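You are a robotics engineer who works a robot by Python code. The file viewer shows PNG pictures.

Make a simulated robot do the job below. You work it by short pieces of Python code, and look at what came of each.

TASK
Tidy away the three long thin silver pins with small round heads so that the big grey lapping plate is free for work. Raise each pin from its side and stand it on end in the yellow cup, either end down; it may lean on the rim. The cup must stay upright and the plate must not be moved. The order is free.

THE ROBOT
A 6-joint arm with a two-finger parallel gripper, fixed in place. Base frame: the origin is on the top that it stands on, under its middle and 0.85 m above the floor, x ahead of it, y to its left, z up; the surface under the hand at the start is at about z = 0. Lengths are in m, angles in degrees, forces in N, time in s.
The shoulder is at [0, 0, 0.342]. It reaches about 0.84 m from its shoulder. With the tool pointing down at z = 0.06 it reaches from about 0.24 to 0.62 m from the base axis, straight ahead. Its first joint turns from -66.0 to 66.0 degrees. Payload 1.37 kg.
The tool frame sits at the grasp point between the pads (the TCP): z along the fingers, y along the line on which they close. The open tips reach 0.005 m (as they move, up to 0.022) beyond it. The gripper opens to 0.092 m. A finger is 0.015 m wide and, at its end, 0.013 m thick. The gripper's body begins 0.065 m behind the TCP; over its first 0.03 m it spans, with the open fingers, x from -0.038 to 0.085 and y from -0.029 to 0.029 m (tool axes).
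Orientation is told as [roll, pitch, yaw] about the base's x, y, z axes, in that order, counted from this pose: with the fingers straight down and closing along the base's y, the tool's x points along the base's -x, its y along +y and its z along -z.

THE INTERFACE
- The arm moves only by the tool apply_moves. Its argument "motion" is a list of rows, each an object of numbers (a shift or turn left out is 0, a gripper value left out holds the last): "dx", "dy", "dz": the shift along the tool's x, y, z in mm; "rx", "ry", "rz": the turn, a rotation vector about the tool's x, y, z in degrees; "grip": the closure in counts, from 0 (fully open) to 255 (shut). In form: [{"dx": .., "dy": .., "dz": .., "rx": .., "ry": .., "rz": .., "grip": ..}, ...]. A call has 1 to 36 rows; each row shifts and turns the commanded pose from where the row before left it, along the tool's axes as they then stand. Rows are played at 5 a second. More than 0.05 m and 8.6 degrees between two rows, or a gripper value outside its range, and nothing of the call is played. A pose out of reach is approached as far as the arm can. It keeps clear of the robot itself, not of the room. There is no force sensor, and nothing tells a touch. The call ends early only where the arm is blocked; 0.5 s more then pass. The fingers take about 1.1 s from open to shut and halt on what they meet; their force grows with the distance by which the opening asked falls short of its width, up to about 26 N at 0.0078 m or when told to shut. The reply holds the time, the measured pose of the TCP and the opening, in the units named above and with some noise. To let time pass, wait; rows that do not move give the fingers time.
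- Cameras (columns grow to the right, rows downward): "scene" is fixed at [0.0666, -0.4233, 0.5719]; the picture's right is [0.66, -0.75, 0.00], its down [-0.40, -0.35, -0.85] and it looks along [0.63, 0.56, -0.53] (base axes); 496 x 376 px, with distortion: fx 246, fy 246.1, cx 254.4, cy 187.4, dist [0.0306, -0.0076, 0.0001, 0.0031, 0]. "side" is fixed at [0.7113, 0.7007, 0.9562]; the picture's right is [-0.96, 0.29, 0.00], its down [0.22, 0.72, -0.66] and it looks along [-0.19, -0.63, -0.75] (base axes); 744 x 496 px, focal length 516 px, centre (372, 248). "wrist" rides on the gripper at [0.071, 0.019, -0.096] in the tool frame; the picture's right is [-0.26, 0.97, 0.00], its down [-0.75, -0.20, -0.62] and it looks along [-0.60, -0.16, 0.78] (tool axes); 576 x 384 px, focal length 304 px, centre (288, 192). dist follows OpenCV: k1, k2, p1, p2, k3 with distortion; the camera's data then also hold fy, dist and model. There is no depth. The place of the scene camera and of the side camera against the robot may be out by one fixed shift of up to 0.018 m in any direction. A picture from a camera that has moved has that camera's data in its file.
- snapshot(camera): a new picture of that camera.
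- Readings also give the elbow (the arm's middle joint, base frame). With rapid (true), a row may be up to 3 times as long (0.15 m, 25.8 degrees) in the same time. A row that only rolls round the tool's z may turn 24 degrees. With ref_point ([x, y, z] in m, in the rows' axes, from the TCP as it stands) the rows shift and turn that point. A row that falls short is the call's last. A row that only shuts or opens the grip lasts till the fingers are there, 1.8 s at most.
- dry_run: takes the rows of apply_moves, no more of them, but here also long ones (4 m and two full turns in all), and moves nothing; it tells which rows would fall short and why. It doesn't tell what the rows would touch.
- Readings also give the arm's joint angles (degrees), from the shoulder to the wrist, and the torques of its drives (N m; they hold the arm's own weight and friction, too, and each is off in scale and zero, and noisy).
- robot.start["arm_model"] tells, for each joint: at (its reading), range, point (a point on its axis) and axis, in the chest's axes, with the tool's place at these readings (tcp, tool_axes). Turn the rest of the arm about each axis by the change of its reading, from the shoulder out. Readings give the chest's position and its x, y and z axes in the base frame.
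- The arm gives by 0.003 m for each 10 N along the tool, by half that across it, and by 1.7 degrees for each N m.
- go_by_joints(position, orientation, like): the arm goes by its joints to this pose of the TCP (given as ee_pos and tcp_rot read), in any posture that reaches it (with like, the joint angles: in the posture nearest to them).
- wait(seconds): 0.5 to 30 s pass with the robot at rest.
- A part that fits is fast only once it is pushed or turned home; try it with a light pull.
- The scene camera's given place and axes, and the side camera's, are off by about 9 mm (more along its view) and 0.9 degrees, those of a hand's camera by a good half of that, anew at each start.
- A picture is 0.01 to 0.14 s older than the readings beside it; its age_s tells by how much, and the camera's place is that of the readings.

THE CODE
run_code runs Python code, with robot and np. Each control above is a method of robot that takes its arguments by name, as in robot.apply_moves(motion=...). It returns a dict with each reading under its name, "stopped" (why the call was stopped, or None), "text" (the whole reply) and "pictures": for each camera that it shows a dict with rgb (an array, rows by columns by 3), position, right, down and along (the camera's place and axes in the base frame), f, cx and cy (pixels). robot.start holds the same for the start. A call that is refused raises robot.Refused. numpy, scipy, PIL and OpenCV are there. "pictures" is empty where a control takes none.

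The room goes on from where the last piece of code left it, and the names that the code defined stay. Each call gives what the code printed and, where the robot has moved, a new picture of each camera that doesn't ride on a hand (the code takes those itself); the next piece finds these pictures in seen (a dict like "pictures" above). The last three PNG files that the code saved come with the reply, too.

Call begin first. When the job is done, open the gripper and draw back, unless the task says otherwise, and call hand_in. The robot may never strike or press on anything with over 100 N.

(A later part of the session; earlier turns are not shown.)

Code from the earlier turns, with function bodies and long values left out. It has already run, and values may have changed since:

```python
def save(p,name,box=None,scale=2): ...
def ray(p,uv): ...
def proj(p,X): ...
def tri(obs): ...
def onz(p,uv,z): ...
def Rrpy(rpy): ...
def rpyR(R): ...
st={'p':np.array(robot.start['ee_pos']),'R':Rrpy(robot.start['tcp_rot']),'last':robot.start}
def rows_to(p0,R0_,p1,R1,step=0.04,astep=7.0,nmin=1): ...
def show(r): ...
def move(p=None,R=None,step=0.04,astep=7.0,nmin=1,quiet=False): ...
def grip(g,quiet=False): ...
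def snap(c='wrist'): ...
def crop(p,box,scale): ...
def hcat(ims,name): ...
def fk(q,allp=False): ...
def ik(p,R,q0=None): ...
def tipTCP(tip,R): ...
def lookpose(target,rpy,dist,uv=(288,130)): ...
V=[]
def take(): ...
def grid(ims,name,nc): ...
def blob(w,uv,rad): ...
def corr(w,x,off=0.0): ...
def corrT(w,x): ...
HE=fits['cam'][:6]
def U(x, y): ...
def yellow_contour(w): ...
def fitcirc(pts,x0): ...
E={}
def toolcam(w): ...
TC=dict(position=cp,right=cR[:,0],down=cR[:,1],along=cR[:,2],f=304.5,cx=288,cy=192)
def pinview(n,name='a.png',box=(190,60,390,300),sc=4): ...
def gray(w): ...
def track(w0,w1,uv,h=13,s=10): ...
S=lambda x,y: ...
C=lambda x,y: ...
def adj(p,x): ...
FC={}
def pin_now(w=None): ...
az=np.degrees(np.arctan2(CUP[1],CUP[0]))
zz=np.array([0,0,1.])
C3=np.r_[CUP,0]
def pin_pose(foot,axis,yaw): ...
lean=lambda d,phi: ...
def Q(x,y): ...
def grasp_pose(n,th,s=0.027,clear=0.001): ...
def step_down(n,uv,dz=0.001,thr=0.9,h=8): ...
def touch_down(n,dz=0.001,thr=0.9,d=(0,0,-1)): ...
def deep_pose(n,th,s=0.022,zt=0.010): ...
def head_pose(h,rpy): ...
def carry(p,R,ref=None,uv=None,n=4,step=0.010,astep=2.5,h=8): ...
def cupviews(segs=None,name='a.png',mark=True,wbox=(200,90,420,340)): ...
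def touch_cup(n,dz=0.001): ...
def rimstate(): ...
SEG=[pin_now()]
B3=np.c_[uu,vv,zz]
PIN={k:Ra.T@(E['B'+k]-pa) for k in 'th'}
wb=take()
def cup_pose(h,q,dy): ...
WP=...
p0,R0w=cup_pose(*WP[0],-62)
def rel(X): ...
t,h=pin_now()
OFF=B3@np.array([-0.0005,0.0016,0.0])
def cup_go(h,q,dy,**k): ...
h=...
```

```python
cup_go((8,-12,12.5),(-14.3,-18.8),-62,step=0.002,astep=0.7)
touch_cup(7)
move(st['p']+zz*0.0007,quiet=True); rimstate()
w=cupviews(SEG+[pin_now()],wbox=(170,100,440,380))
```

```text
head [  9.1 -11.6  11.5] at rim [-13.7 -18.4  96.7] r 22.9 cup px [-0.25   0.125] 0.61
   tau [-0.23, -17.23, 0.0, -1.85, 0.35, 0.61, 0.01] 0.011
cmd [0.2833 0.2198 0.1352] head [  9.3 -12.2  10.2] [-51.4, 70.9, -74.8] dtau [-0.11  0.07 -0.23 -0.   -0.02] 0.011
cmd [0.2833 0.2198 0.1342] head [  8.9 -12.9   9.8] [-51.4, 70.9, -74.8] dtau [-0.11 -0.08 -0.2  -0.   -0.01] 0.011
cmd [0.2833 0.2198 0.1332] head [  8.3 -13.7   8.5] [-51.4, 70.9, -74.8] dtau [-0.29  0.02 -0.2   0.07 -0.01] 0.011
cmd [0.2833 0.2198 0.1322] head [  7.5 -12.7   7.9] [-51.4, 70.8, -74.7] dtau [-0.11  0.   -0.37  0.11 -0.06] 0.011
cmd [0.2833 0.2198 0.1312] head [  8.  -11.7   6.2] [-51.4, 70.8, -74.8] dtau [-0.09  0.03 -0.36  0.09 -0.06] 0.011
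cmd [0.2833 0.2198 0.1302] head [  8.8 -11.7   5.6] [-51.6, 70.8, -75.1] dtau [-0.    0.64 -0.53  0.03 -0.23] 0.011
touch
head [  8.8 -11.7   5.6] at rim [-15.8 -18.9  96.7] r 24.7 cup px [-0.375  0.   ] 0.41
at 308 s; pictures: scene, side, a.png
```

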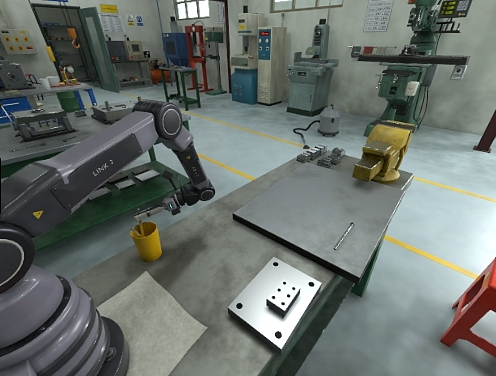

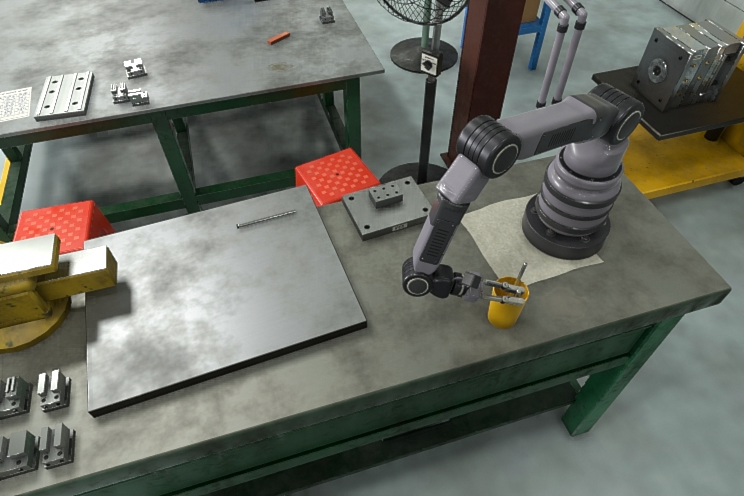

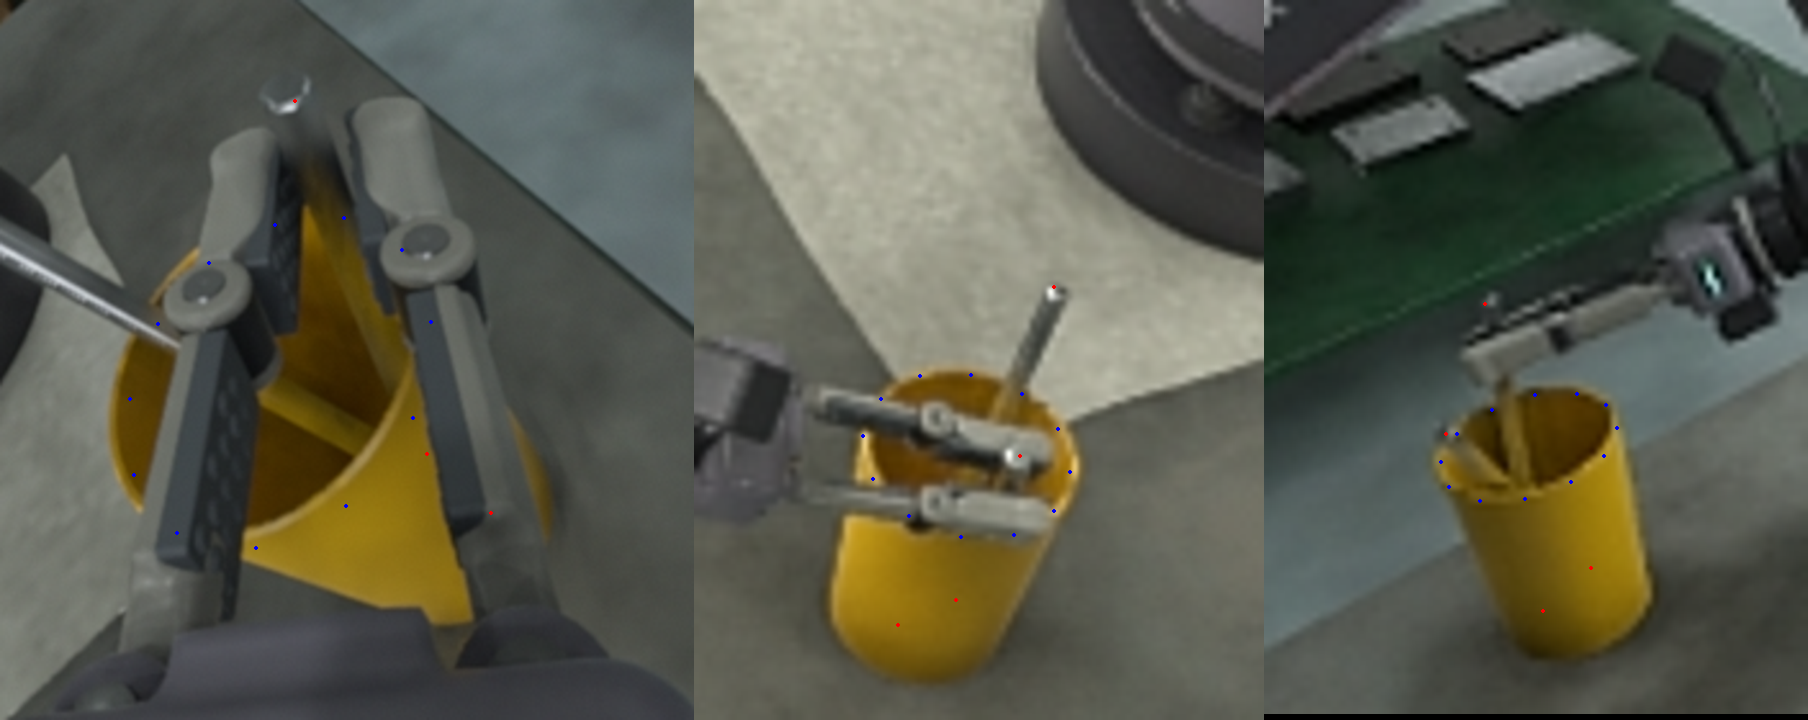

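```python
move(st['p']+zz*0.0005,quiet=True); rimstate(); seg2=pin_now()
grip(226,quiet=True); grip(214,quiet=True); st['last']=robot.wait(seconds=1.0); grip(190); st['last']=robot.wait(seconds=1.5); rimstate()
w=cupviews(SEG+[seg2],wbox=(170,100,440,380))
```

```text
head [  8.9 -11.9   6.7] at rim [-15.3 -19.   96.7] r 24.4 cup px [-0.25  0.  ] 0.59
t 312.3 pos [0.2815, 0.2207, 0.1297] rot [-51.4, 70.8, -74.8] open 0.0238 q [-18.2, 72.4, 0.0, 86.3, 39.1, 94.6, 28.8] tau [-0.1, -16.96, 0.19, -1.57, 0.33, 0.56, 0.03] stopped None
head [  8.9 -11.9   6.7] at rim [-15.3 -19.1  96.7] r 24.4 cup px [-0.25  0.  ] 0.51
at 314 s; pictures: scene, side, a.png
```

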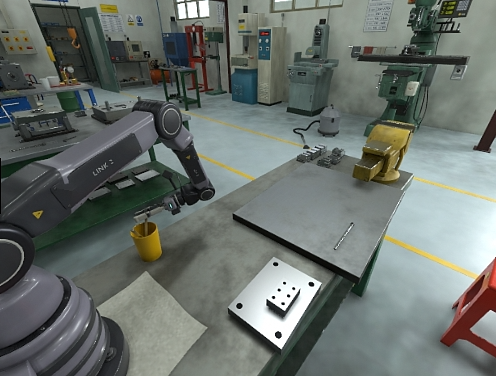

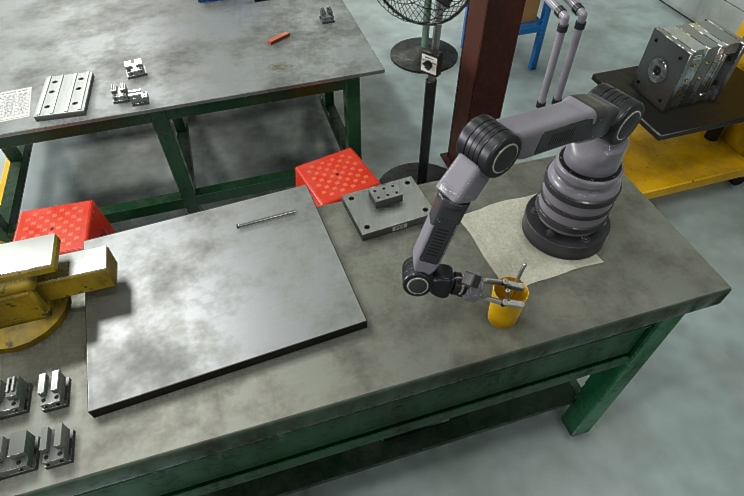

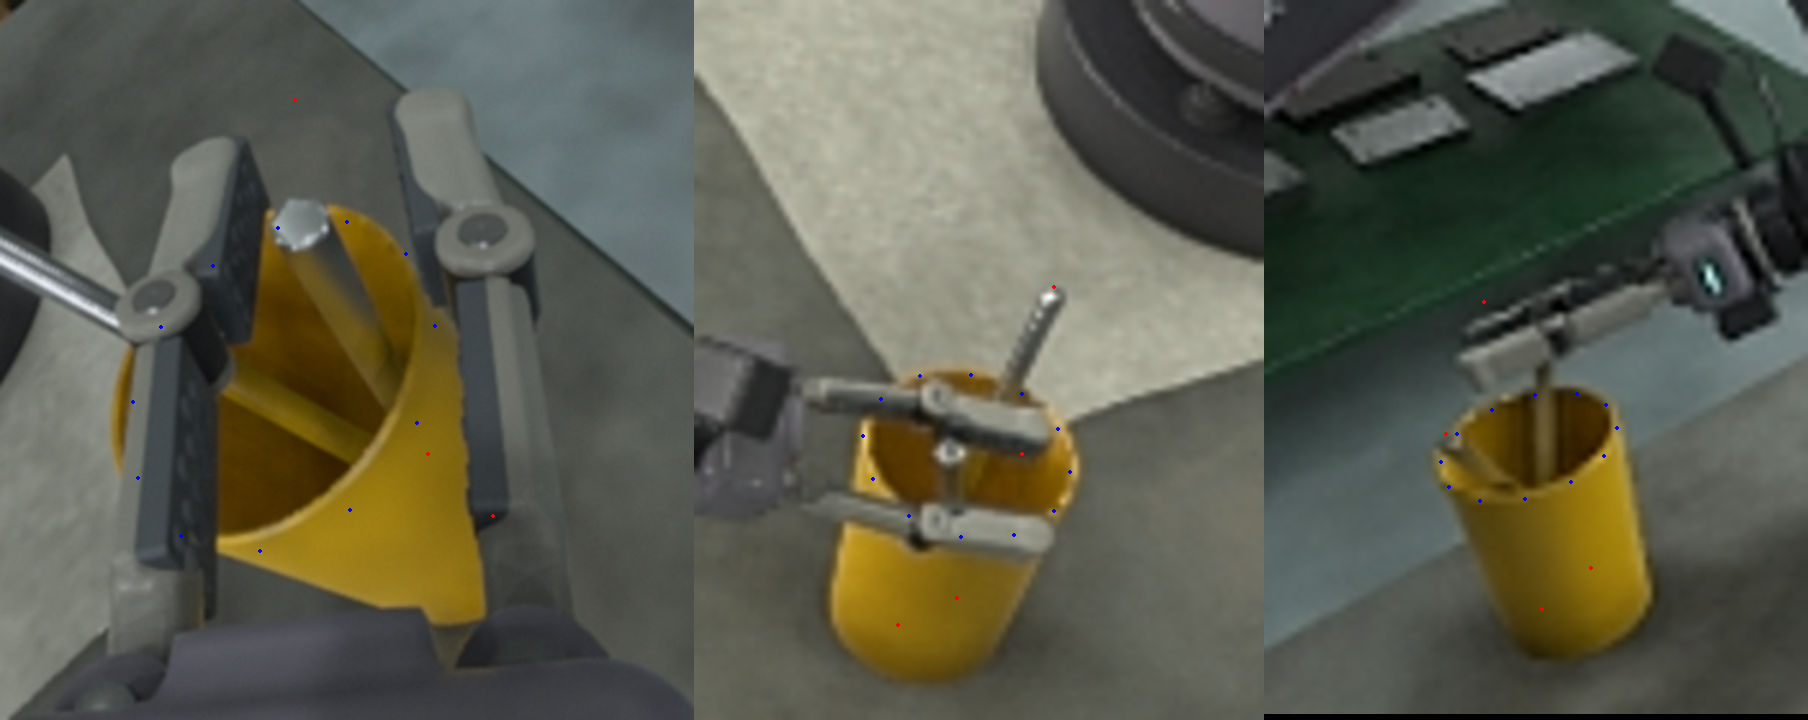

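```python
grip(165,quiet=True)
move(st['p']+st['R'][:,0]*0.045,step=0.008,quiet=True)
move(st['p']+zz*0.04,step=0.015,quiet=True)
grip(0,quiet=True)
k0=len(V)
for rpy,dist in [([0,40,20],0.29),([0,20,30],0.31)]:
    p,R=lookpose([0.265,0.192,0.07],rpy,dist,(288,130)); print(p)
    move(p,R,step=0.02,astep=5); st['last']=robot.wait(seconds=0.5); take()
hcat([crop(w,(190,30,390,250),4.2) for w in V[k0:]],'a.png'); print(k0)
s1=snap('side');c1=snap('scene')
hcat([crop(s1,(465,235,560,335),7),crop(c1,(110,195,185,270),9)],'b.png')
```

```text
[0.31853832 0.22527955 0.23163373]
t 321.7 pos [0.316, 0.2258, 0.2306] rot [0.1, 40.4, 20.1] open 0.0917 q [-31.7, 48.8, 0.0, 86.0, 7.6, 85.0, 8.3] tau [-0.22, -15.58, 0.22, -3.61, 0.15, 0.43, 0.07] stopped None
  err mm [-2.5  0.5 -1. ] deg [-0.07  0.4   0.04]
[0.25777942 0.20553404 0.26272546]
t 323.7 pos [0.2559, 0.2061, 0.2616] rot [0.1, 20.3, 30.1] open 0.0917 q [-37.3, 27.9, 0.0, 113.2, 3.0, 59.0, 5.2] tau [-0.54, -11.59, 0.23, -2.94, 0.19, 0.28, 0.08] stopped None
  err mm [-1.9  0.6 -1.1] deg [-0.07  0.31  0.07]
64
at 324 s; pictures: scene, side, a.png, b.png
```

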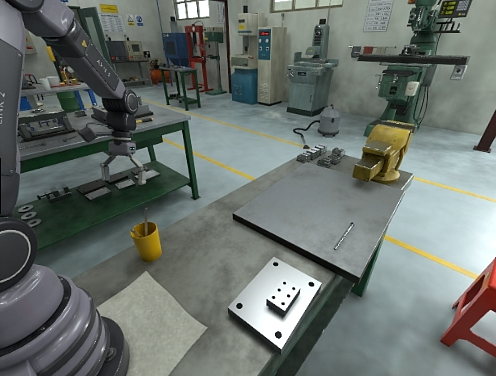

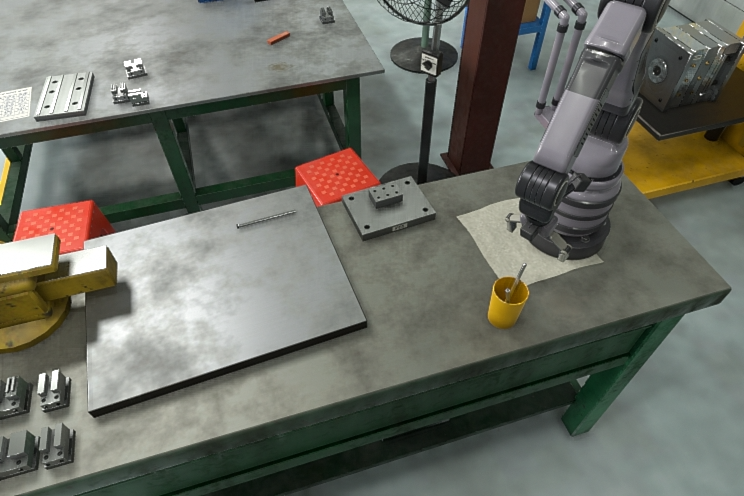

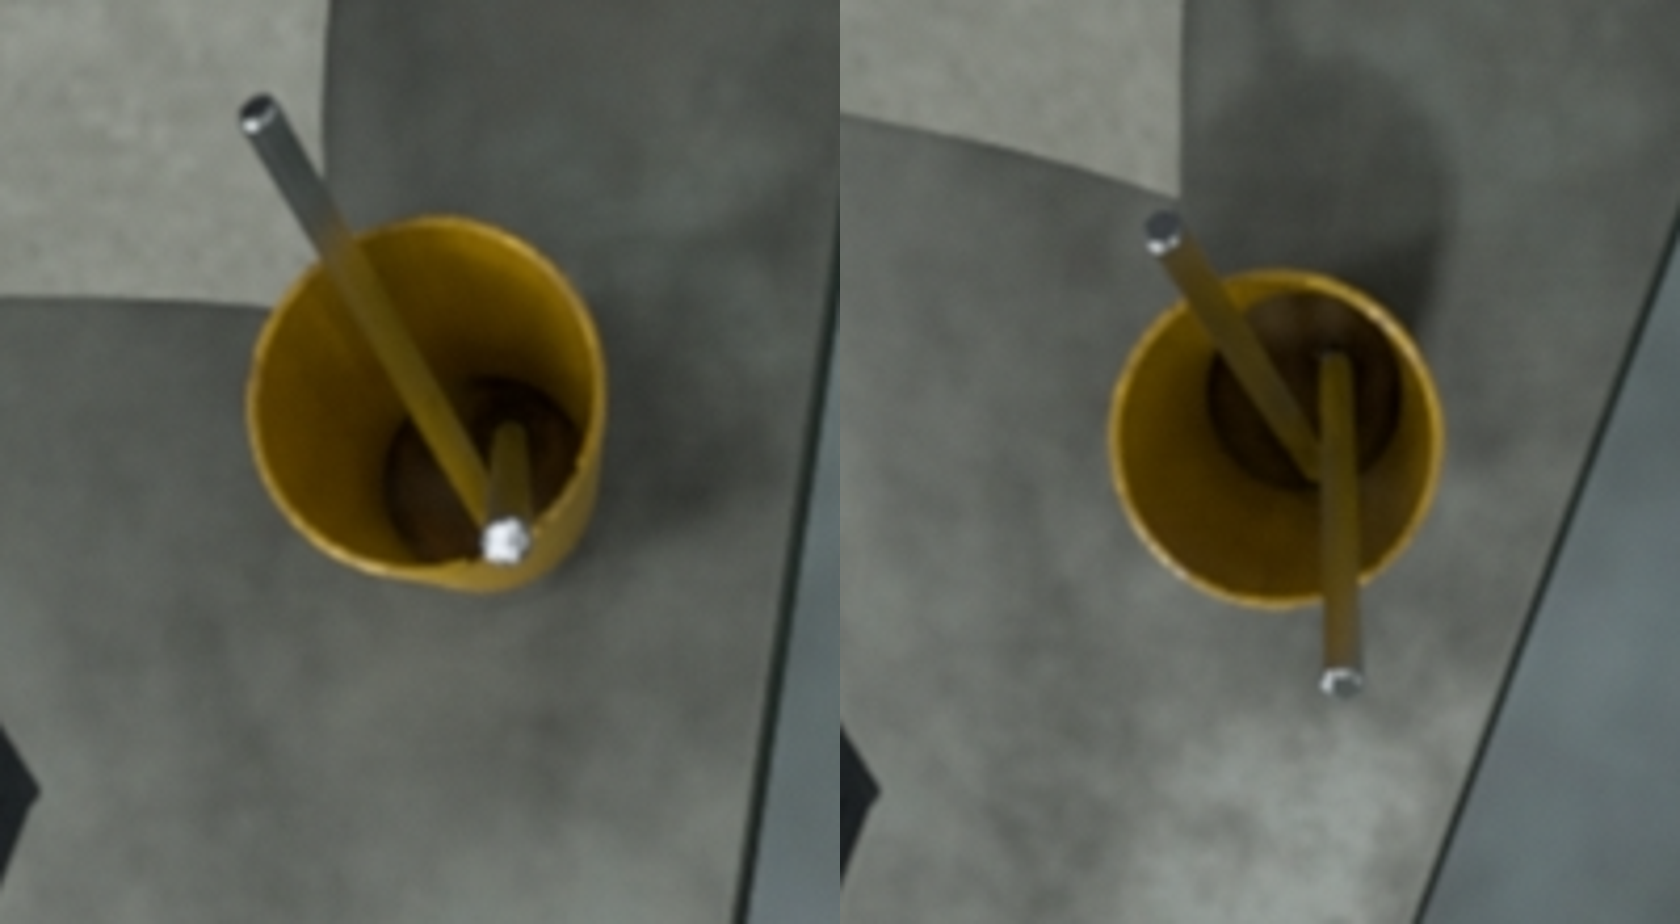

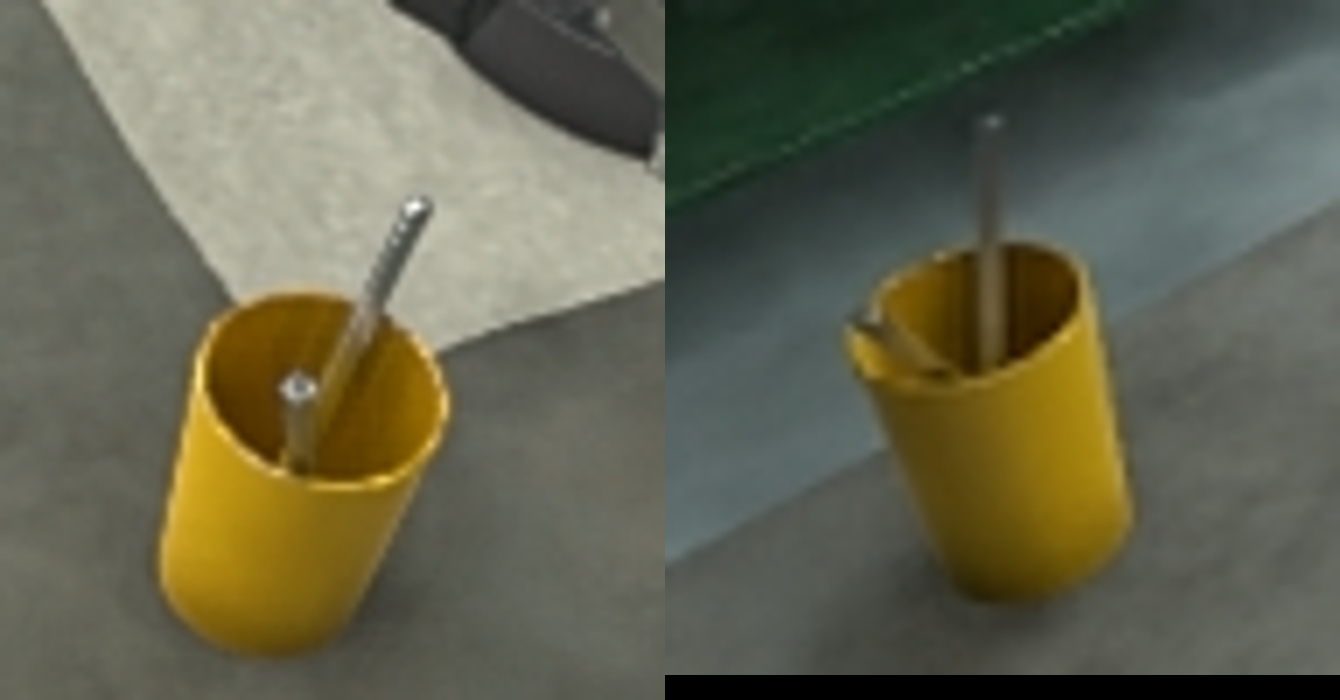

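```python
ca,cb=corr(V[64],HE),corr(V[65],HE)
A_=lambda x,y:(190+(x%840)/4.2-.5,30+y/4.2-.5)
Sd=lambda x,y:(465+x/7-.5,235+y/7-.5); Sc=lambda x,y:(110+(x-665)/9-.5,195+y/9-.5)
t1,e1=tri([(ca,A_(257,111)),(cb,A_(1162,230)),(FC['side'],Sd(417,208)),(FC['scene'],Sc(864,322))])
t2,e2=tri([(ca,A_(505,541)),(cb,A_(1342,684)),(FC['side'],Sd(298,384)),(FC['scene'],Sc(991,123))])
h1=onz(cb,A_(1322,466),0.007); h2=onz(cb,A_(1333,362),0.007); h2b=onz(ca,A_(510,432),0.007)
print(rel(t1),e1,rel(h1),np.linalg.norm(t1-h1)); print(rel(t2),e2,rel(h2),rel(h2b),np.linalg.norm(t2-h2))
SEG=[(t1,h1),(t2,(h2+h2b)/2)]
pg,Rg=grasp_pose('A',23,s=0.025); print(pg,ik(pg,Rg,[0,80,0,40,0,50,0]))
for s_,th in [(0.025,21),(0.03,23),(0.03,25)]:
    a,b=grasp_pose('A',th,s=s_); print(s_,th,ik(a,b,[0,80,0,40,0,50,0]))
move([0.42,0.05,0.25],Rrpy([0,10,8]),quiet=True)
grip(175,quiet=True)
move([0.58,-0.18,0.16],Rrpy([0,-15,4]),quiet=True)
move(pg+[-0.01,0,0.06],Rg,quiet=True)
move(pg+[0,0,0.022],Rg,step=0.015); st['last']=robot.wait(seconds=0.5)
w=pinview('A',box=(190,40,400,300),sc=3.5)
```

```text
[4.670e+01 1.000e-01 1.359e+02] [0.0005, 0.0002, 0.0003, 0.0001] [-20.9  -0.3   7. ] 0.14551484460356612
[-40.4  -3.2 145.8] [0.0002, 0.0008, 0.0008, 0.0009] [  5.5 -12.8   7. ] [  6.1 -13.    7. ] 0.14651252506185267
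[ 0.65262357 -0.22955378  0.05148159] (array([ 22.1,  86.4,   0. ,  31.5,  14.8,  42.3, -35.4]), 0.0)
0.025 21 (array([ 21.9,  89.1,   0. ,  24.6,  12.1,  48. , -32.5]), 0.0)
0.03 23 (array([ 21.9,  88.6,   0. ,  26.3,  13.9,  45.1, -34.1]), 0.0)
0.03 25 (array([ 22.2,  86.2,   0. ,  32.5,  16.9,  39.9, -37.2]), 0.0)
t 331.2 pos [0.65, -0.2288, 0.0726] rot [0.0, -23.0, 4.0] open 0.0287 q [22.1, 82.1, 0.0, 36.9, 15.1, 41.1, -35.8] tau [-0.15, -21.2, 0.22, -4.31, 0.26, -0.24, -0.01] stopped None
  err mm [-2.6  0.8 -0.9] deg [ 0.   -0.    0.02]
cam tcp [ 0.6502 -0.2278  0.0725] [  0.07 -23.06   3.98] read [ 0.6499 -0.2288  0.0728]
t in tool [30.3 -1.9 31.2]
h in tool [-105.5   -2.    87.6]
at 332 s; pictures: scene, side, a.png
```

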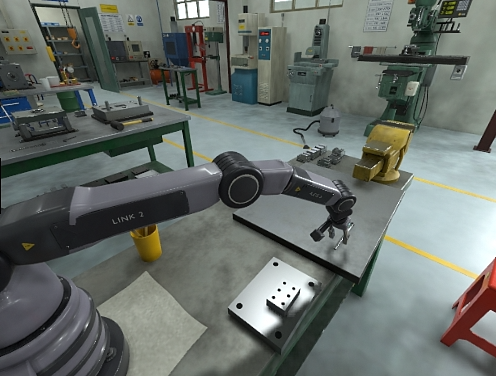

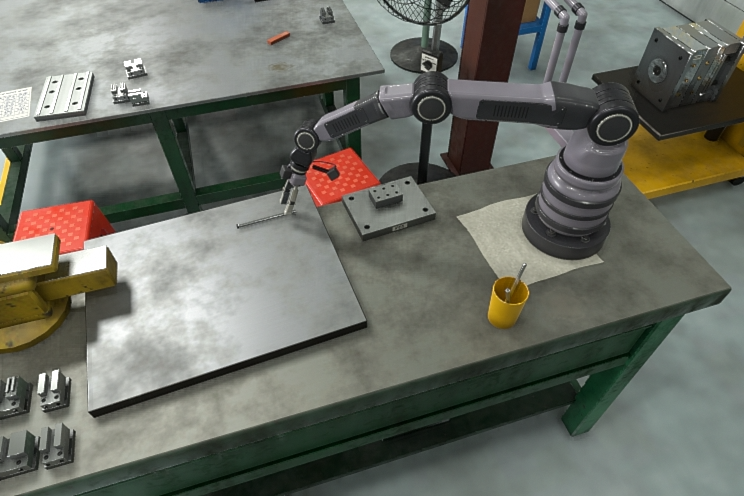

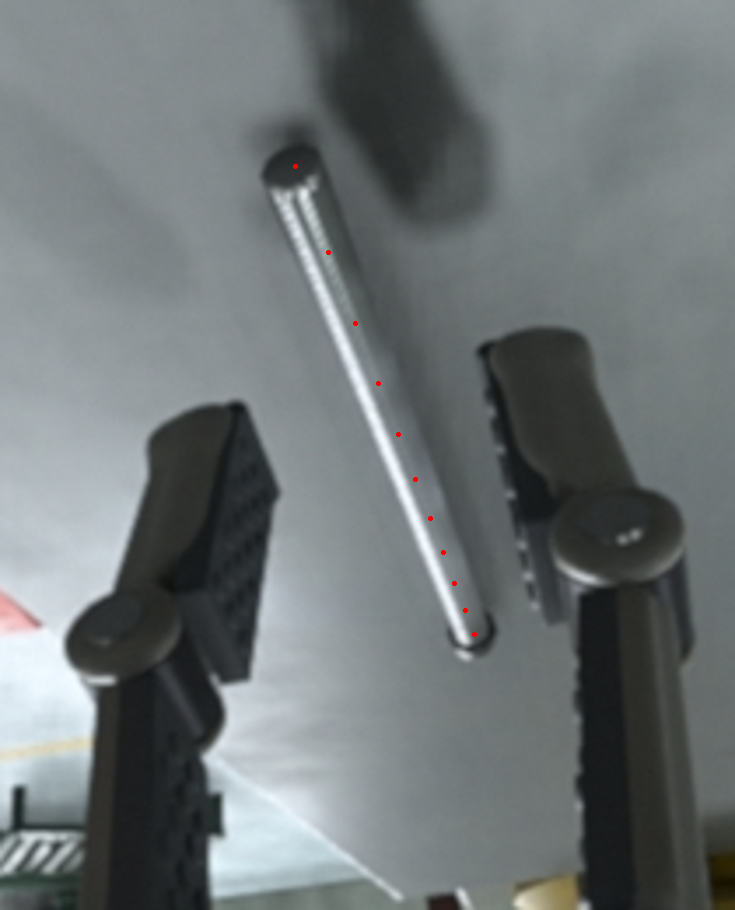

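```python
grip(195,quiet=True)
move(pg+[0.004,-0.0018,0.005],step=0.005); st['last']=robot.wait(seconds=0.5)
assert touch_down(8)
move(st['p']+zz*0.0014,quiet=True)
w=pinview('A',box=(190,40,400,300),sc=3.5,name='b.png')
grip(222); r=grip(255); st['last']=robot.wait(seconds=0.5); show(st['last'])
wa=take(); zgrab=st['p'][2]; pa,Ra=toolcam(wa); pa=(pa+wa['tp'])/2
PIN={k:Ra.T@(np.r_[E['A'+k][:2],0.0328]-pa) for k in 'th'}; print(PIN)
move(st['p']+zz*0.005,step=0.002); st['last']=robot.wait(seconds=0.5); wb=take()
hcat([crop(x,(220,60,380,300),3.5) for x in (wa,wb)],'a.png')
edge_x=lambda y:0.5636-0.0738*y
for y in (-0.22,-0.18,-0.14,-0.10):
    p=st['p']+np.array([edge_x(y)-0.045,y,0])-np.r_[E['At'][:2],0]; print(y,p.round(3),ik(p,st['R']))
```

```text
t 333.6 pos [0.6536, -0.232, 0.0552] rot [0.0, -23.0, 4.0] open 0.0216 q [22.2, 86.1, 0.0, 31.3, 14.7, 42.7, -35.3] tau [-0.11, -21.61, 0.07, -5.22, 0.24, -0.18, 0.08] stopped None
  err mm [-3.  -0.6 -1.3] deg [ 0.   -0.    0.02]
cmd [ 0.6566 -0.2314  0.0555] read [0.6537, -0.2299, 0.0537] cam [ 0.6552 -0.2298  0.053 ] [0.0, -23.0, 4.0] dtau [-0.05 -0.01 -0.04  0.  ] 0.0216
cmd [ 0.6566 -0.2314  0.0545] read [0.6537, -0.2305, 0.0526] cam [ 0.6539 -0.23    0.0533] [0.0, -23.0, 4.0] dtau [ 0.06 -0.19  0.05 -0.05] 0.0216
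cmd [ 0.6566 -0.2314  0.0535] read [0.6528, -0.2296, 0.0532] cam [ 0.6534 -0.2297  0.0499] [0.0, -23.0, 4.0] dtau [ 0.    0.05 -0.16 -0.03] 0.0216
cmd [ 0.6566 -0.2314  0.0525] read [0.654, -0.2298, 0.0506] cam [ 0.6527 -0.2304  0.0499] [0.0, -23.0, 4.0] dtau [-0.09  0.16 -0.16 -0.01] 0.0216
cmd [ 0.6566 -0.2314  0.0515] read [0.6529, -0.2295, 0.0533] cam [ 0.6532 -0.2301  0.0498] [0.0, -23.0, 4.0] dtau [ 0.87  1.59  0.68 -0.06] 0.0216
touch
cam tcp [ 0.6532 -0.2302  0.0498] [  0.08 -23.02   4.  ] read [ 0.6528 -0.2296  0.0533]
t in tool [24.   0.7  9.3]
h in tool [-111.8    0.5   65.6]
t 341.7 pos [0.6526, -0.2298, 0.0534] rot [0.0, -23.0, 4.0] open 0.0113 q [22.1, 87.0, 0.0, 30.1, 14.6, 43.1, -35.1] tau [-0.36, -20.48, 0.33, -5.03, 0.22, -0.19, 0.08] stopped None
t 342.7 pos [0.6526, -0.2297, 0.0534] rot [0.0, -23.0, 4.0] open 0.0112 q [22.1, 86.9, 0.0, 30.1, 14.6, 43.1, -35.1] tau [-0.28, -20.63, 0.06, -5.23, 0.16, -0.12, 0.06] stopped None
t 343.2 pos [0.6526, -0.2297, 0.0534] rot [0.0, -23.0, 4.0] open 0.0112 q [22.1, 86.9, 0.0, 30.1, 14.6, 43.1, -35.1] tau [-0.05, -20.68, 0.41, -4.9, 0.32, -0.24, 0.01] stopped None
{'t': array([0.02400075, 0.00044561, 0.01032158]), 'h': array([-0.11140184,  0.0002899 ,  0.06767914])}
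t 344.2 pos [0.6532, -0.2299, 0.0572] rot [0.0, -22.9, 4.0] open 0.0112 q [22.1, 86.2, 0.0, 30.7, 14.5, 43.2, -35.0] tau [-0.36, -21.4, 0.33, -5.53, 0.2, -0.15, 0.12] stopped None
  err mm [-3.4  1.5 -0.7] deg [-0.01  0.1   0.02]
-0.22 [ 0.557 -0.221  0.058] (array([ 25.1,  68. ,   0. ,  76.7,  36.8,  18.5, -62.5]), 0.0)
-0.18 [ 0.554 -0.181  0.058] (array([ 21.2,  65.9,   0. ,  82.5,  42.7,  14.2, -65.3]), 0.0)
-0.14 [ 0.551 -0.141  0.058] (array([ 17.1,  64.4,   0. ,  87.2,  50.2,  10.5, -69.2]), 0.0)
-0.1 [ 0.548 -0.101  0.058] (array([ 12.6,  63.2,   0. ,  90.9,  60. ,   7.4, -75.1]), 0.0)
at 345 s; pictures: scene, side, b.png, a.png
```

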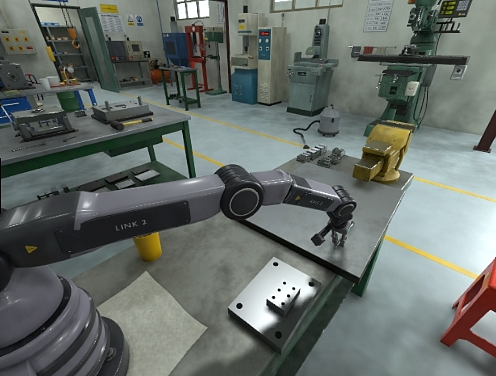

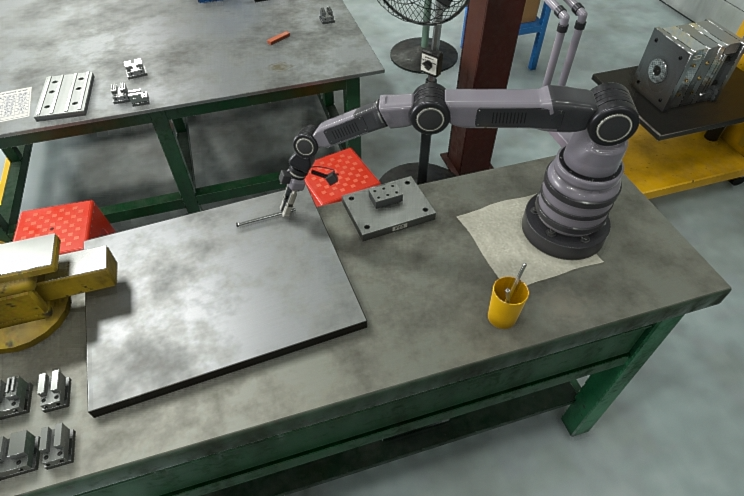

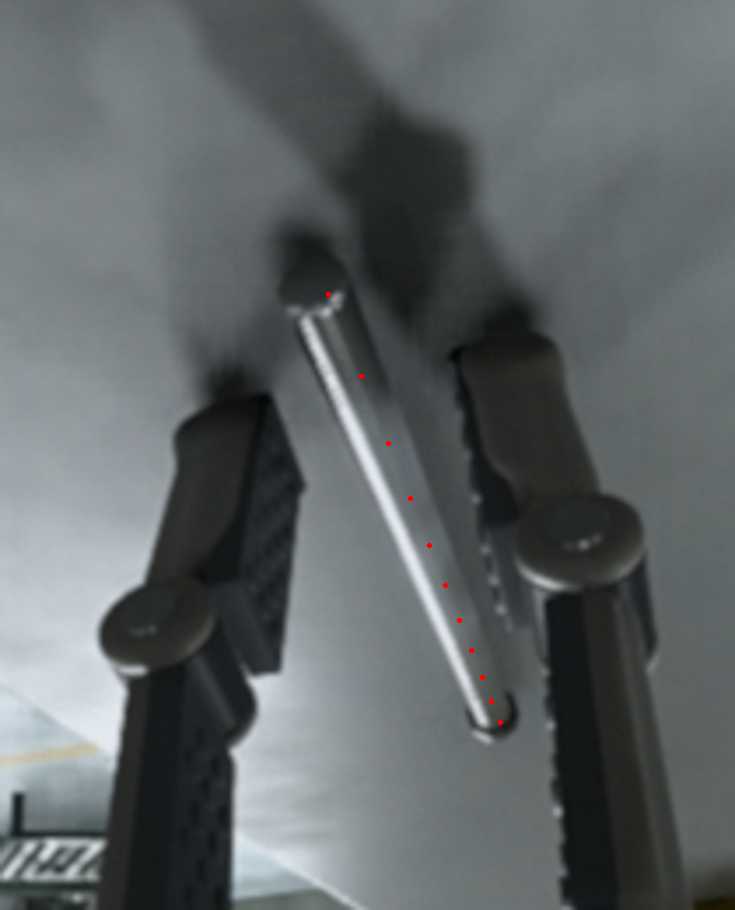

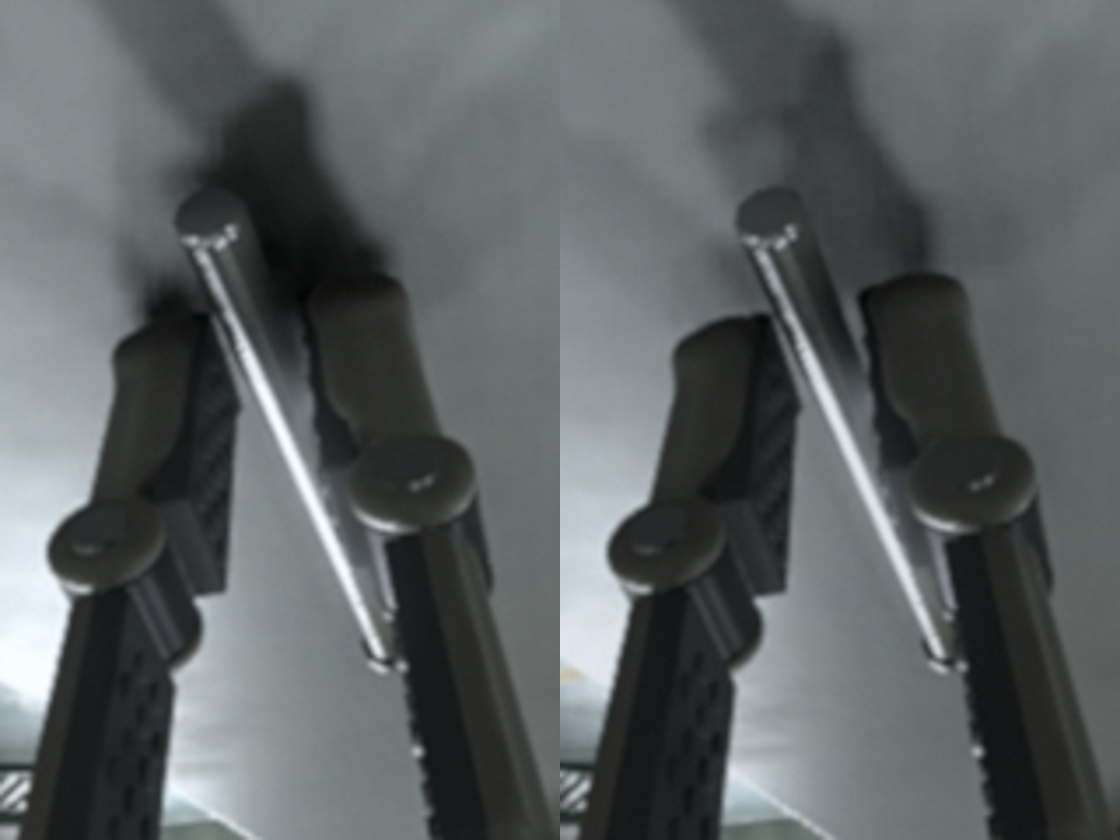

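```python
UVt=[(329,249),(279,122)]; st['ref']=wb
y=-0.14; tgt=st['p']+np.array([edge_x(y)-0.046,y,0.002])-np.r_[E['At'][:2],0]
carry(tgt,st['R'],n=5,step=0.006)
move([st['p'][0],st['p'][1],zgrab+0.004],quiet=True)
touch_down(7)
w=take(); crop(w,(150,20,450,340),3).save('a.png')
```

```text
[0.6324, -0.2128, 0.057] [0.0, -22.9, 4.1] 0.0112 [0. 0.] [0. 0.] [18.1, 32.5, -39.0]
[0.6099, -0.1929, 0.0573] [0.0, -23.0, 4.0] 0.0112 [0. 0.] [0. 0.] [22.5, 24.9, -43.3]
[0.5896, -0.1763, 0.0558] [0.1, -22.9, 4.0] 0.0112 [0. 0.] [0. 0.] [28.0, 19.2, -48.5]
[0.5676, -0.1579, 0.057] [0.1, -22.9, 4.0] 0.0112 [0. 0.] [0.375 0.25 ] [37.2, 14.2, -57.2]
[0.546, -0.1407, 0.0566] [0.1, -22.9, 4.0] 0.0112 [0. 0.] [0. 0.] [54.5, 9.9, -73.7]
cmd [ 0.5499 -0.1406  0.0559] read [0.5465, -0.1396, 0.0547] cam [ 0.5469 -0.1403  0.0526] [0.1, -22.9, 4.0] dtau [-0.15  0.74  0.29 -0.07] 0.0112
cmd [ 0.5499 -0.1406  0.0549] read [0.5465, -0.1404, 0.0527] cam [ 0.5455 -0.1394  0.0512] [0.1, -22.9, 4.0] dtau [-0.1   0.13 -0.29 -0.02] 0.0112
cmd [ 0.5499 -0.1406  0.0539] read [0.5463, -0.1406, 0.0505] cam [ 0.5464 -0.1394  0.0497] [0.1, -23.1, 4.0] dtau [-0.15  0.72  0.15 -0.  ] 0.0112
cmd [ 0.5499 -0.1406  0.0529] read [0.5462, -0.1406, 0.0505] cam [ 0.5463 -0.1394  0.0497] [0.1, -23.1, 4.0] dtau [-0.03  0.96  0.42  0.03] 0.0112
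touch
at 357 s; pictures: scene, side, a.png
```

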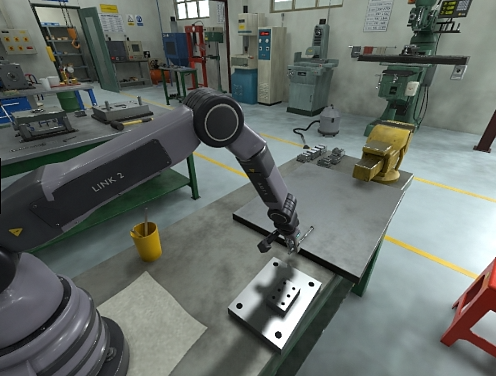

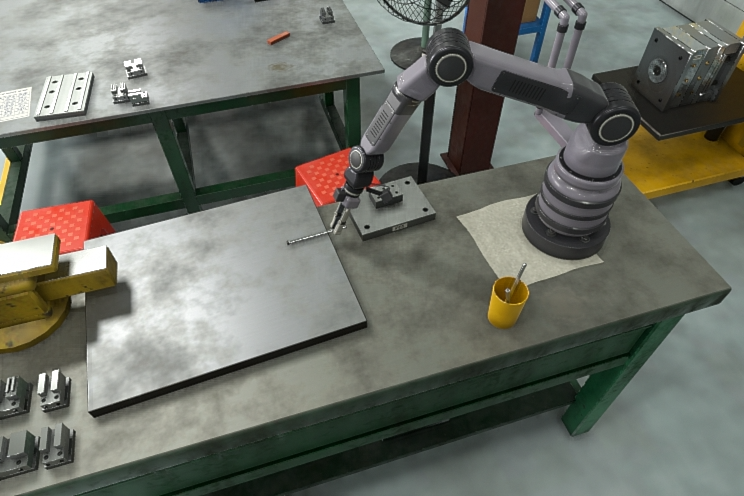

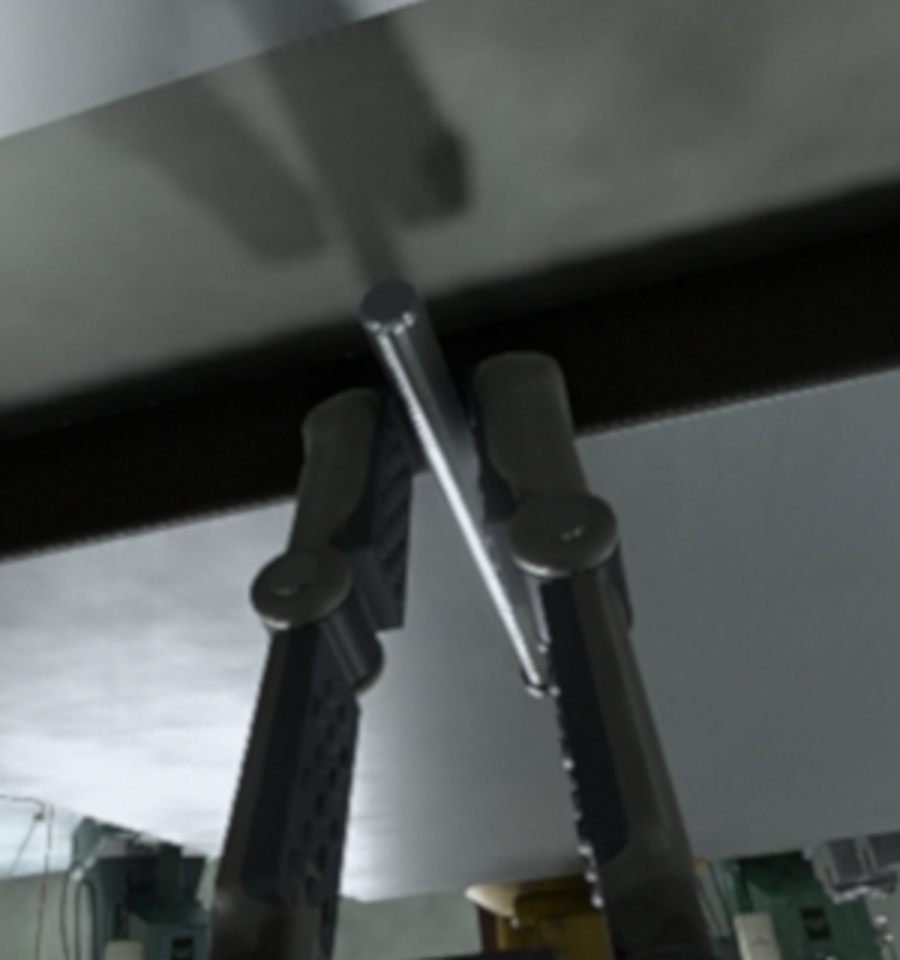

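```python
move(st['p']+zz*0.0008,quiet=True)
w=snap(); p,R=toolcam(w); p=(p+np.array(st['last']['ee_pos']))/2
for k in 'th':
    E['A'+k]=p+R@(PIN[k]*[1,0,1]+[0,-0.0008,0]); E['A'+k][2]=0.0328
print(E['At'],E['Ah'])
grip(222,quiet=True); grip(175,quiet=True); st['last']=robot.wait(seconds=1.0)
pg,Rg=deep_pose('A',18); print(pg,ik(pg,Rg))
move(pg+zz*0.012+[0.003,0,0],Rg,step=0.005,astep=2); st['last']=robot.wait(seconds=0.5)
w=pinview('A',box=(190,50,400,320),sc=3.3)
PIN={'t':np.array([0.0209,0,0.0032]),'h':np.array([-0.119,0,0.0486])}
def segdist(a,b):
    s=np.linspace(0,1,150)[:,None]; A=a[0]*s+a[1]*(1-s); Bq=b[0]*s+b[1]*(1-s)
    return np.linalg.norm(A[:,None]-Bq[None],axis=2).min()
WP=[((-2,14,125),(-12,24,215)),((-2,16,80),(-5,18)),((0,16.5,56),(-6,20)),((4,15,40),(-6,21.5)),((8,12,26),(-6,22.5)),((11,8.5,16),(-6,22.5)),((11,8.5,10),(-6.5,23.5))]
for dy in (-75,-85):
  for h,q in WP:
    p,R=cup_pose(h,q,dy); sg=(p+R@PIN['t'],p+R@PIN['h']); print(dy,p.round(3),R[2,2].round(2),ik(p,R,[-20,60,0,90,30,90,20]),[round(segdist(sg,s_)*1000,1) for s_ in SEG])
```

```text
[ 0.5282517  -0.14202189  0.0328    ] [ 0.6749572  -0.13200288  0.0328    ]
[ 0.54711758 -0.14073347  0.04231057] (array([ 16.6,  66.8,   0. ,  83.3,  25.8,  14.4, -44.6]), 0.0)
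t 361.6 pos [0.5447, -0.1412, 0.0524] rot [0.3, -18.0, 4.0] open 0.0287 q [16.6, 65.4, 0.0, 84.2, 25.2, 15.1, -44.2] tau [-0.5, -18.1, 0.1, -3.73, 0.06, -0.08, 0.09] stopped None
  err mm [-5.4 -0.5 -1.9] deg [0.28 0.02 0.19]
cam tcp [ 0.5467 -0.1398  0.0512] [  0.18 -17.88   4.01] read [ 0.5452 -0.1411  0.0527]
t in tool [23.3 -1.  11.8]
h in tool [-116.6   -1.4   56.9]
-75 [0.302 0.173 0.25 ] -0.18 (array([ -7.1,  54.4,   0. , 100.4,  44.4,  98. ,  22.1]), 0.0) [np.float64(40.5), np.float64(35.5)]
-75 [0.311 0.176 0.204] -0.15 (array([-7.5, 62.5,  0. , 94.8, 44. , 97.8, 23.7]), 0.0) [np.float64(23.5), np.float64(28.7)]
-75 [0.304 0.175 0.181] -0.19 (array([-7.6, 63.9,  0. , 96.1, 43.6, 93.5, 20.7]), 0.0) [np.float64(17.2), np.float64(28.0)]
-75 [0.304 0.173 0.164] -0.16 (array([-7.4, 67.5,  0. , 93.7, 43.4, 94.7, 20.8]), 0.0) [np.float64(16.1), np.float64(27.1)]
-75 [0.304 0.172 0.149] -0.12 (array([-7.1, 70.9,  0. , 91.6, 43.4, 96. , 20.5]), 0.0) [np.float64(15.6), np.float64(25.0)]
-75 [0.302 0.171 0.138] -0.09 (array([-7.1, 73.2,  0. , 90.2, 43.5, 96.8, 20. ]), 0.0) [np.float64(14.6), np.float64(22.3)]
-75 [0.301 0.171 0.132] -0.09 (array([-7. , 73.9,  0. , 90. , 43.5, 96.3, 19.2]), 0.0) [np.float64(15.4), np.float64(22.1)]
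-85 [0.301 0.172 0.251] -0.19 (array([ -4.3,  52. ,   0. , 106.8,  50.3,  92.5,  22.3]), 0.0) [np.float64(40.5), np.float64(35.5)]
-85 [0.309 0.175 0.204] -0.17 (array([ -4.8,  59.9,   0. , 101.6,  49.8,  91.8,  23.8]), 0.0) [np.float64(23.5), np.float64(28.7)]
-85 [0.303 0.174 0.181] -0.21 (array([ -4.8,  61.7,   0. , 102.9,  49.8,  87.7,  20.1]), 0.0) [np.float64(17.2), np.float64(28.0)]
-85 [0.303 0.172 0.164] -0.18 (array([ -4.5,  65.3,   0. , 100.5,  49.5,  88.8,  20.4]), 0.0) [np.float64(16.1), np.float64(27.1)]
-85 [0.303 0.17  0.149] -0.14 (array([-4.3, 68.6,  0. , 98.4, 49.4, 90.1, 20.2]), 0.0) [np.float64(15.6), np.float64(25.0)]
-85 [0.301 0.17  0.138] -0.12 (array([-4.2, 71. ,  0. , 97.1, 49.4, 90.9, 19.8]), 0.0) [np.float64(14.6), np.float64(22.3)]
-85 [0.3   0.169 0.132] -0.12 (array([-4.1, 71.7,  0. , 96.8, 49.4, 90.5, 19. ]), 0.0) [np.float64(15.4), np.float64(22.1)]
at 362 s; pictures: scene, side, a.png
```

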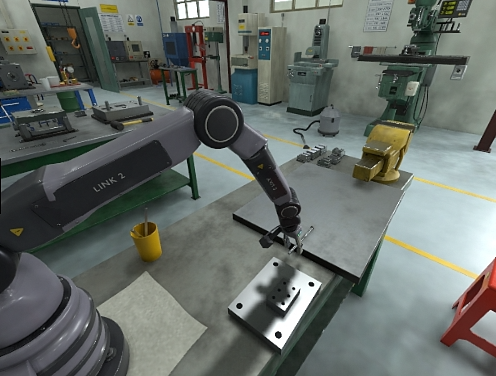

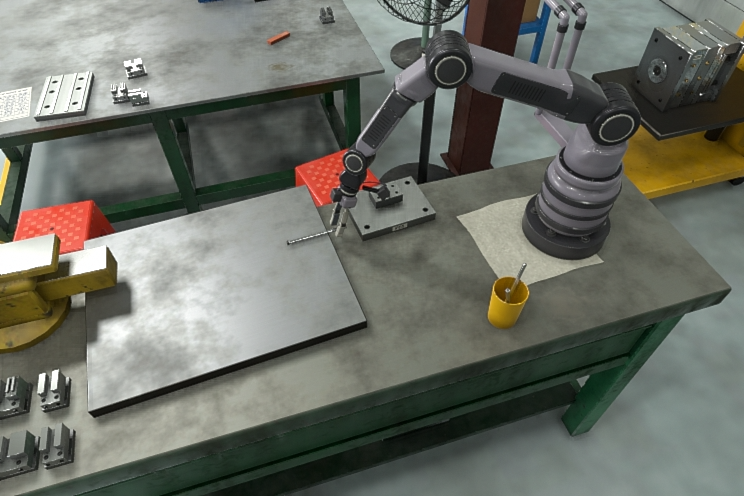

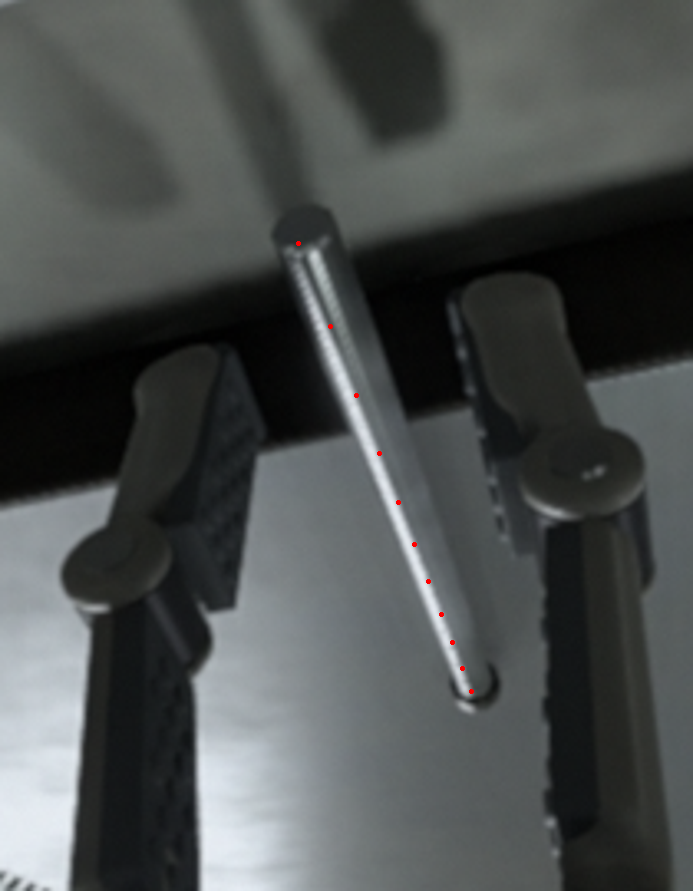

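```python
for k in 'th': E['A'+k]=E['A'+k]+[-0.0008,0.001,0]
move(pg+[0.003,0.0,0.0025],step=0.003); st['last']=robot.wait(seconds=0.5)
w=pinview('A',box=(190,50,400,320),sc=3.3,name='b.png')
grip(205,quiet=True); grip(222); r=grip(255); st['last']=robot.wait(seconds=0.5); show(st['last'])
wa=take(); pa,Ra=toolcam(wa); pa=(pa+wa['tp'])/2
PIN={k:Ra.T@(E['A'+k]-pa) for k in 'th'}; print(PIN)
PIN['h'][1]=-0.0013; PIN['t'][1]=-0.0004; print([(proj(TC,PIN[k])+.5-[220,90])*4 for k in 'th'])
move(st['p']+[0,0,0.015],step=0.004); st['last']=robot.wait(seconds=2)
wb=take()
hcat([crop(x,(220,90,380,310),4) for x in (wa,wb)],'a.png')
```

```text
t 363.1 pos [0.5478, -0.1401, 0.043] rot [0.3, -18.0, 4.0] open 0.0287 q [16.6, 66.6, 0.0, 83.3, 25.9, 14.7, -44.8] tau [-0.19, -17.75, 0.24, -3.45, -0.01, -0.04, 0.09] stopped None
  err mm [-2.3  0.6 -1.8] deg [0.28 0.02 0.19]
cam tcp [ 0.5473 -0.1407  0.0423] [  0.21 -17.87   3.99] read [ 0.5477 -0.1402  0.0429]
t in tool [21.8  1.1  3. ]
h in tool [-118.2    0.7   48.1]
t 365.2 pos [0.5477, -0.1402, 0.0429] rot [0.3, -18.0, 4.0] open 0.0116 q [16.6, 66.7, 0.0, 83.3, 25.9, 14.7, -44.8] tau [-0.41, -18.24, 0.24, -3.13, 0.15, -0.11, 0.04] stopped None
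t 366.2 pos [0.5477, -0.1402, 0.0428] rot [0.3, -18.0, 4.0] open 0.0105 q [16.6, 66.7, 0.0, 83.3, 25.9, 14.7, -44.8] tau [-0.23, -18.54, 0.26, -3.39, 0.21, -0.14, 0.02] stopped None
t 366.7 pos [0.5477, -0.1402, 0.0428] rot [0.3, -18.0, 4.0] open 0.0105 q [16.6, 66.7, 0.0, 83.3, 25.9, 14.7, -44.8] tau [-0.32, -18.57, 0.19, -3.17, 0.19, -0.13, 0.03] stopped None
{'t': array([0.0220672 , 0.00081849, 0.00315414]), 'h': array([-0.11788439,  0.00045026,  0.04827697])}
[array([249.13196413, 190.64134291]), array([457.79689247, 719.02472565])]
t 367.9 pos [0.5456, -0.1401, 0.0574] rot [0.3, -18.0, 4.0] open 0.0105 q [16.6, 64.7, 0.0, 84.2, 24.2, 15.7, -43.0] tau [-0.31, -18.87, 0.03, -3.38, 0.06, -0.1, 0.06] stopped None
  err mm [-4.5  0.6 -2.4] deg [0.28 0.02 0.19]
at 370 s; pictures: scene, side, b.png, a.png
```

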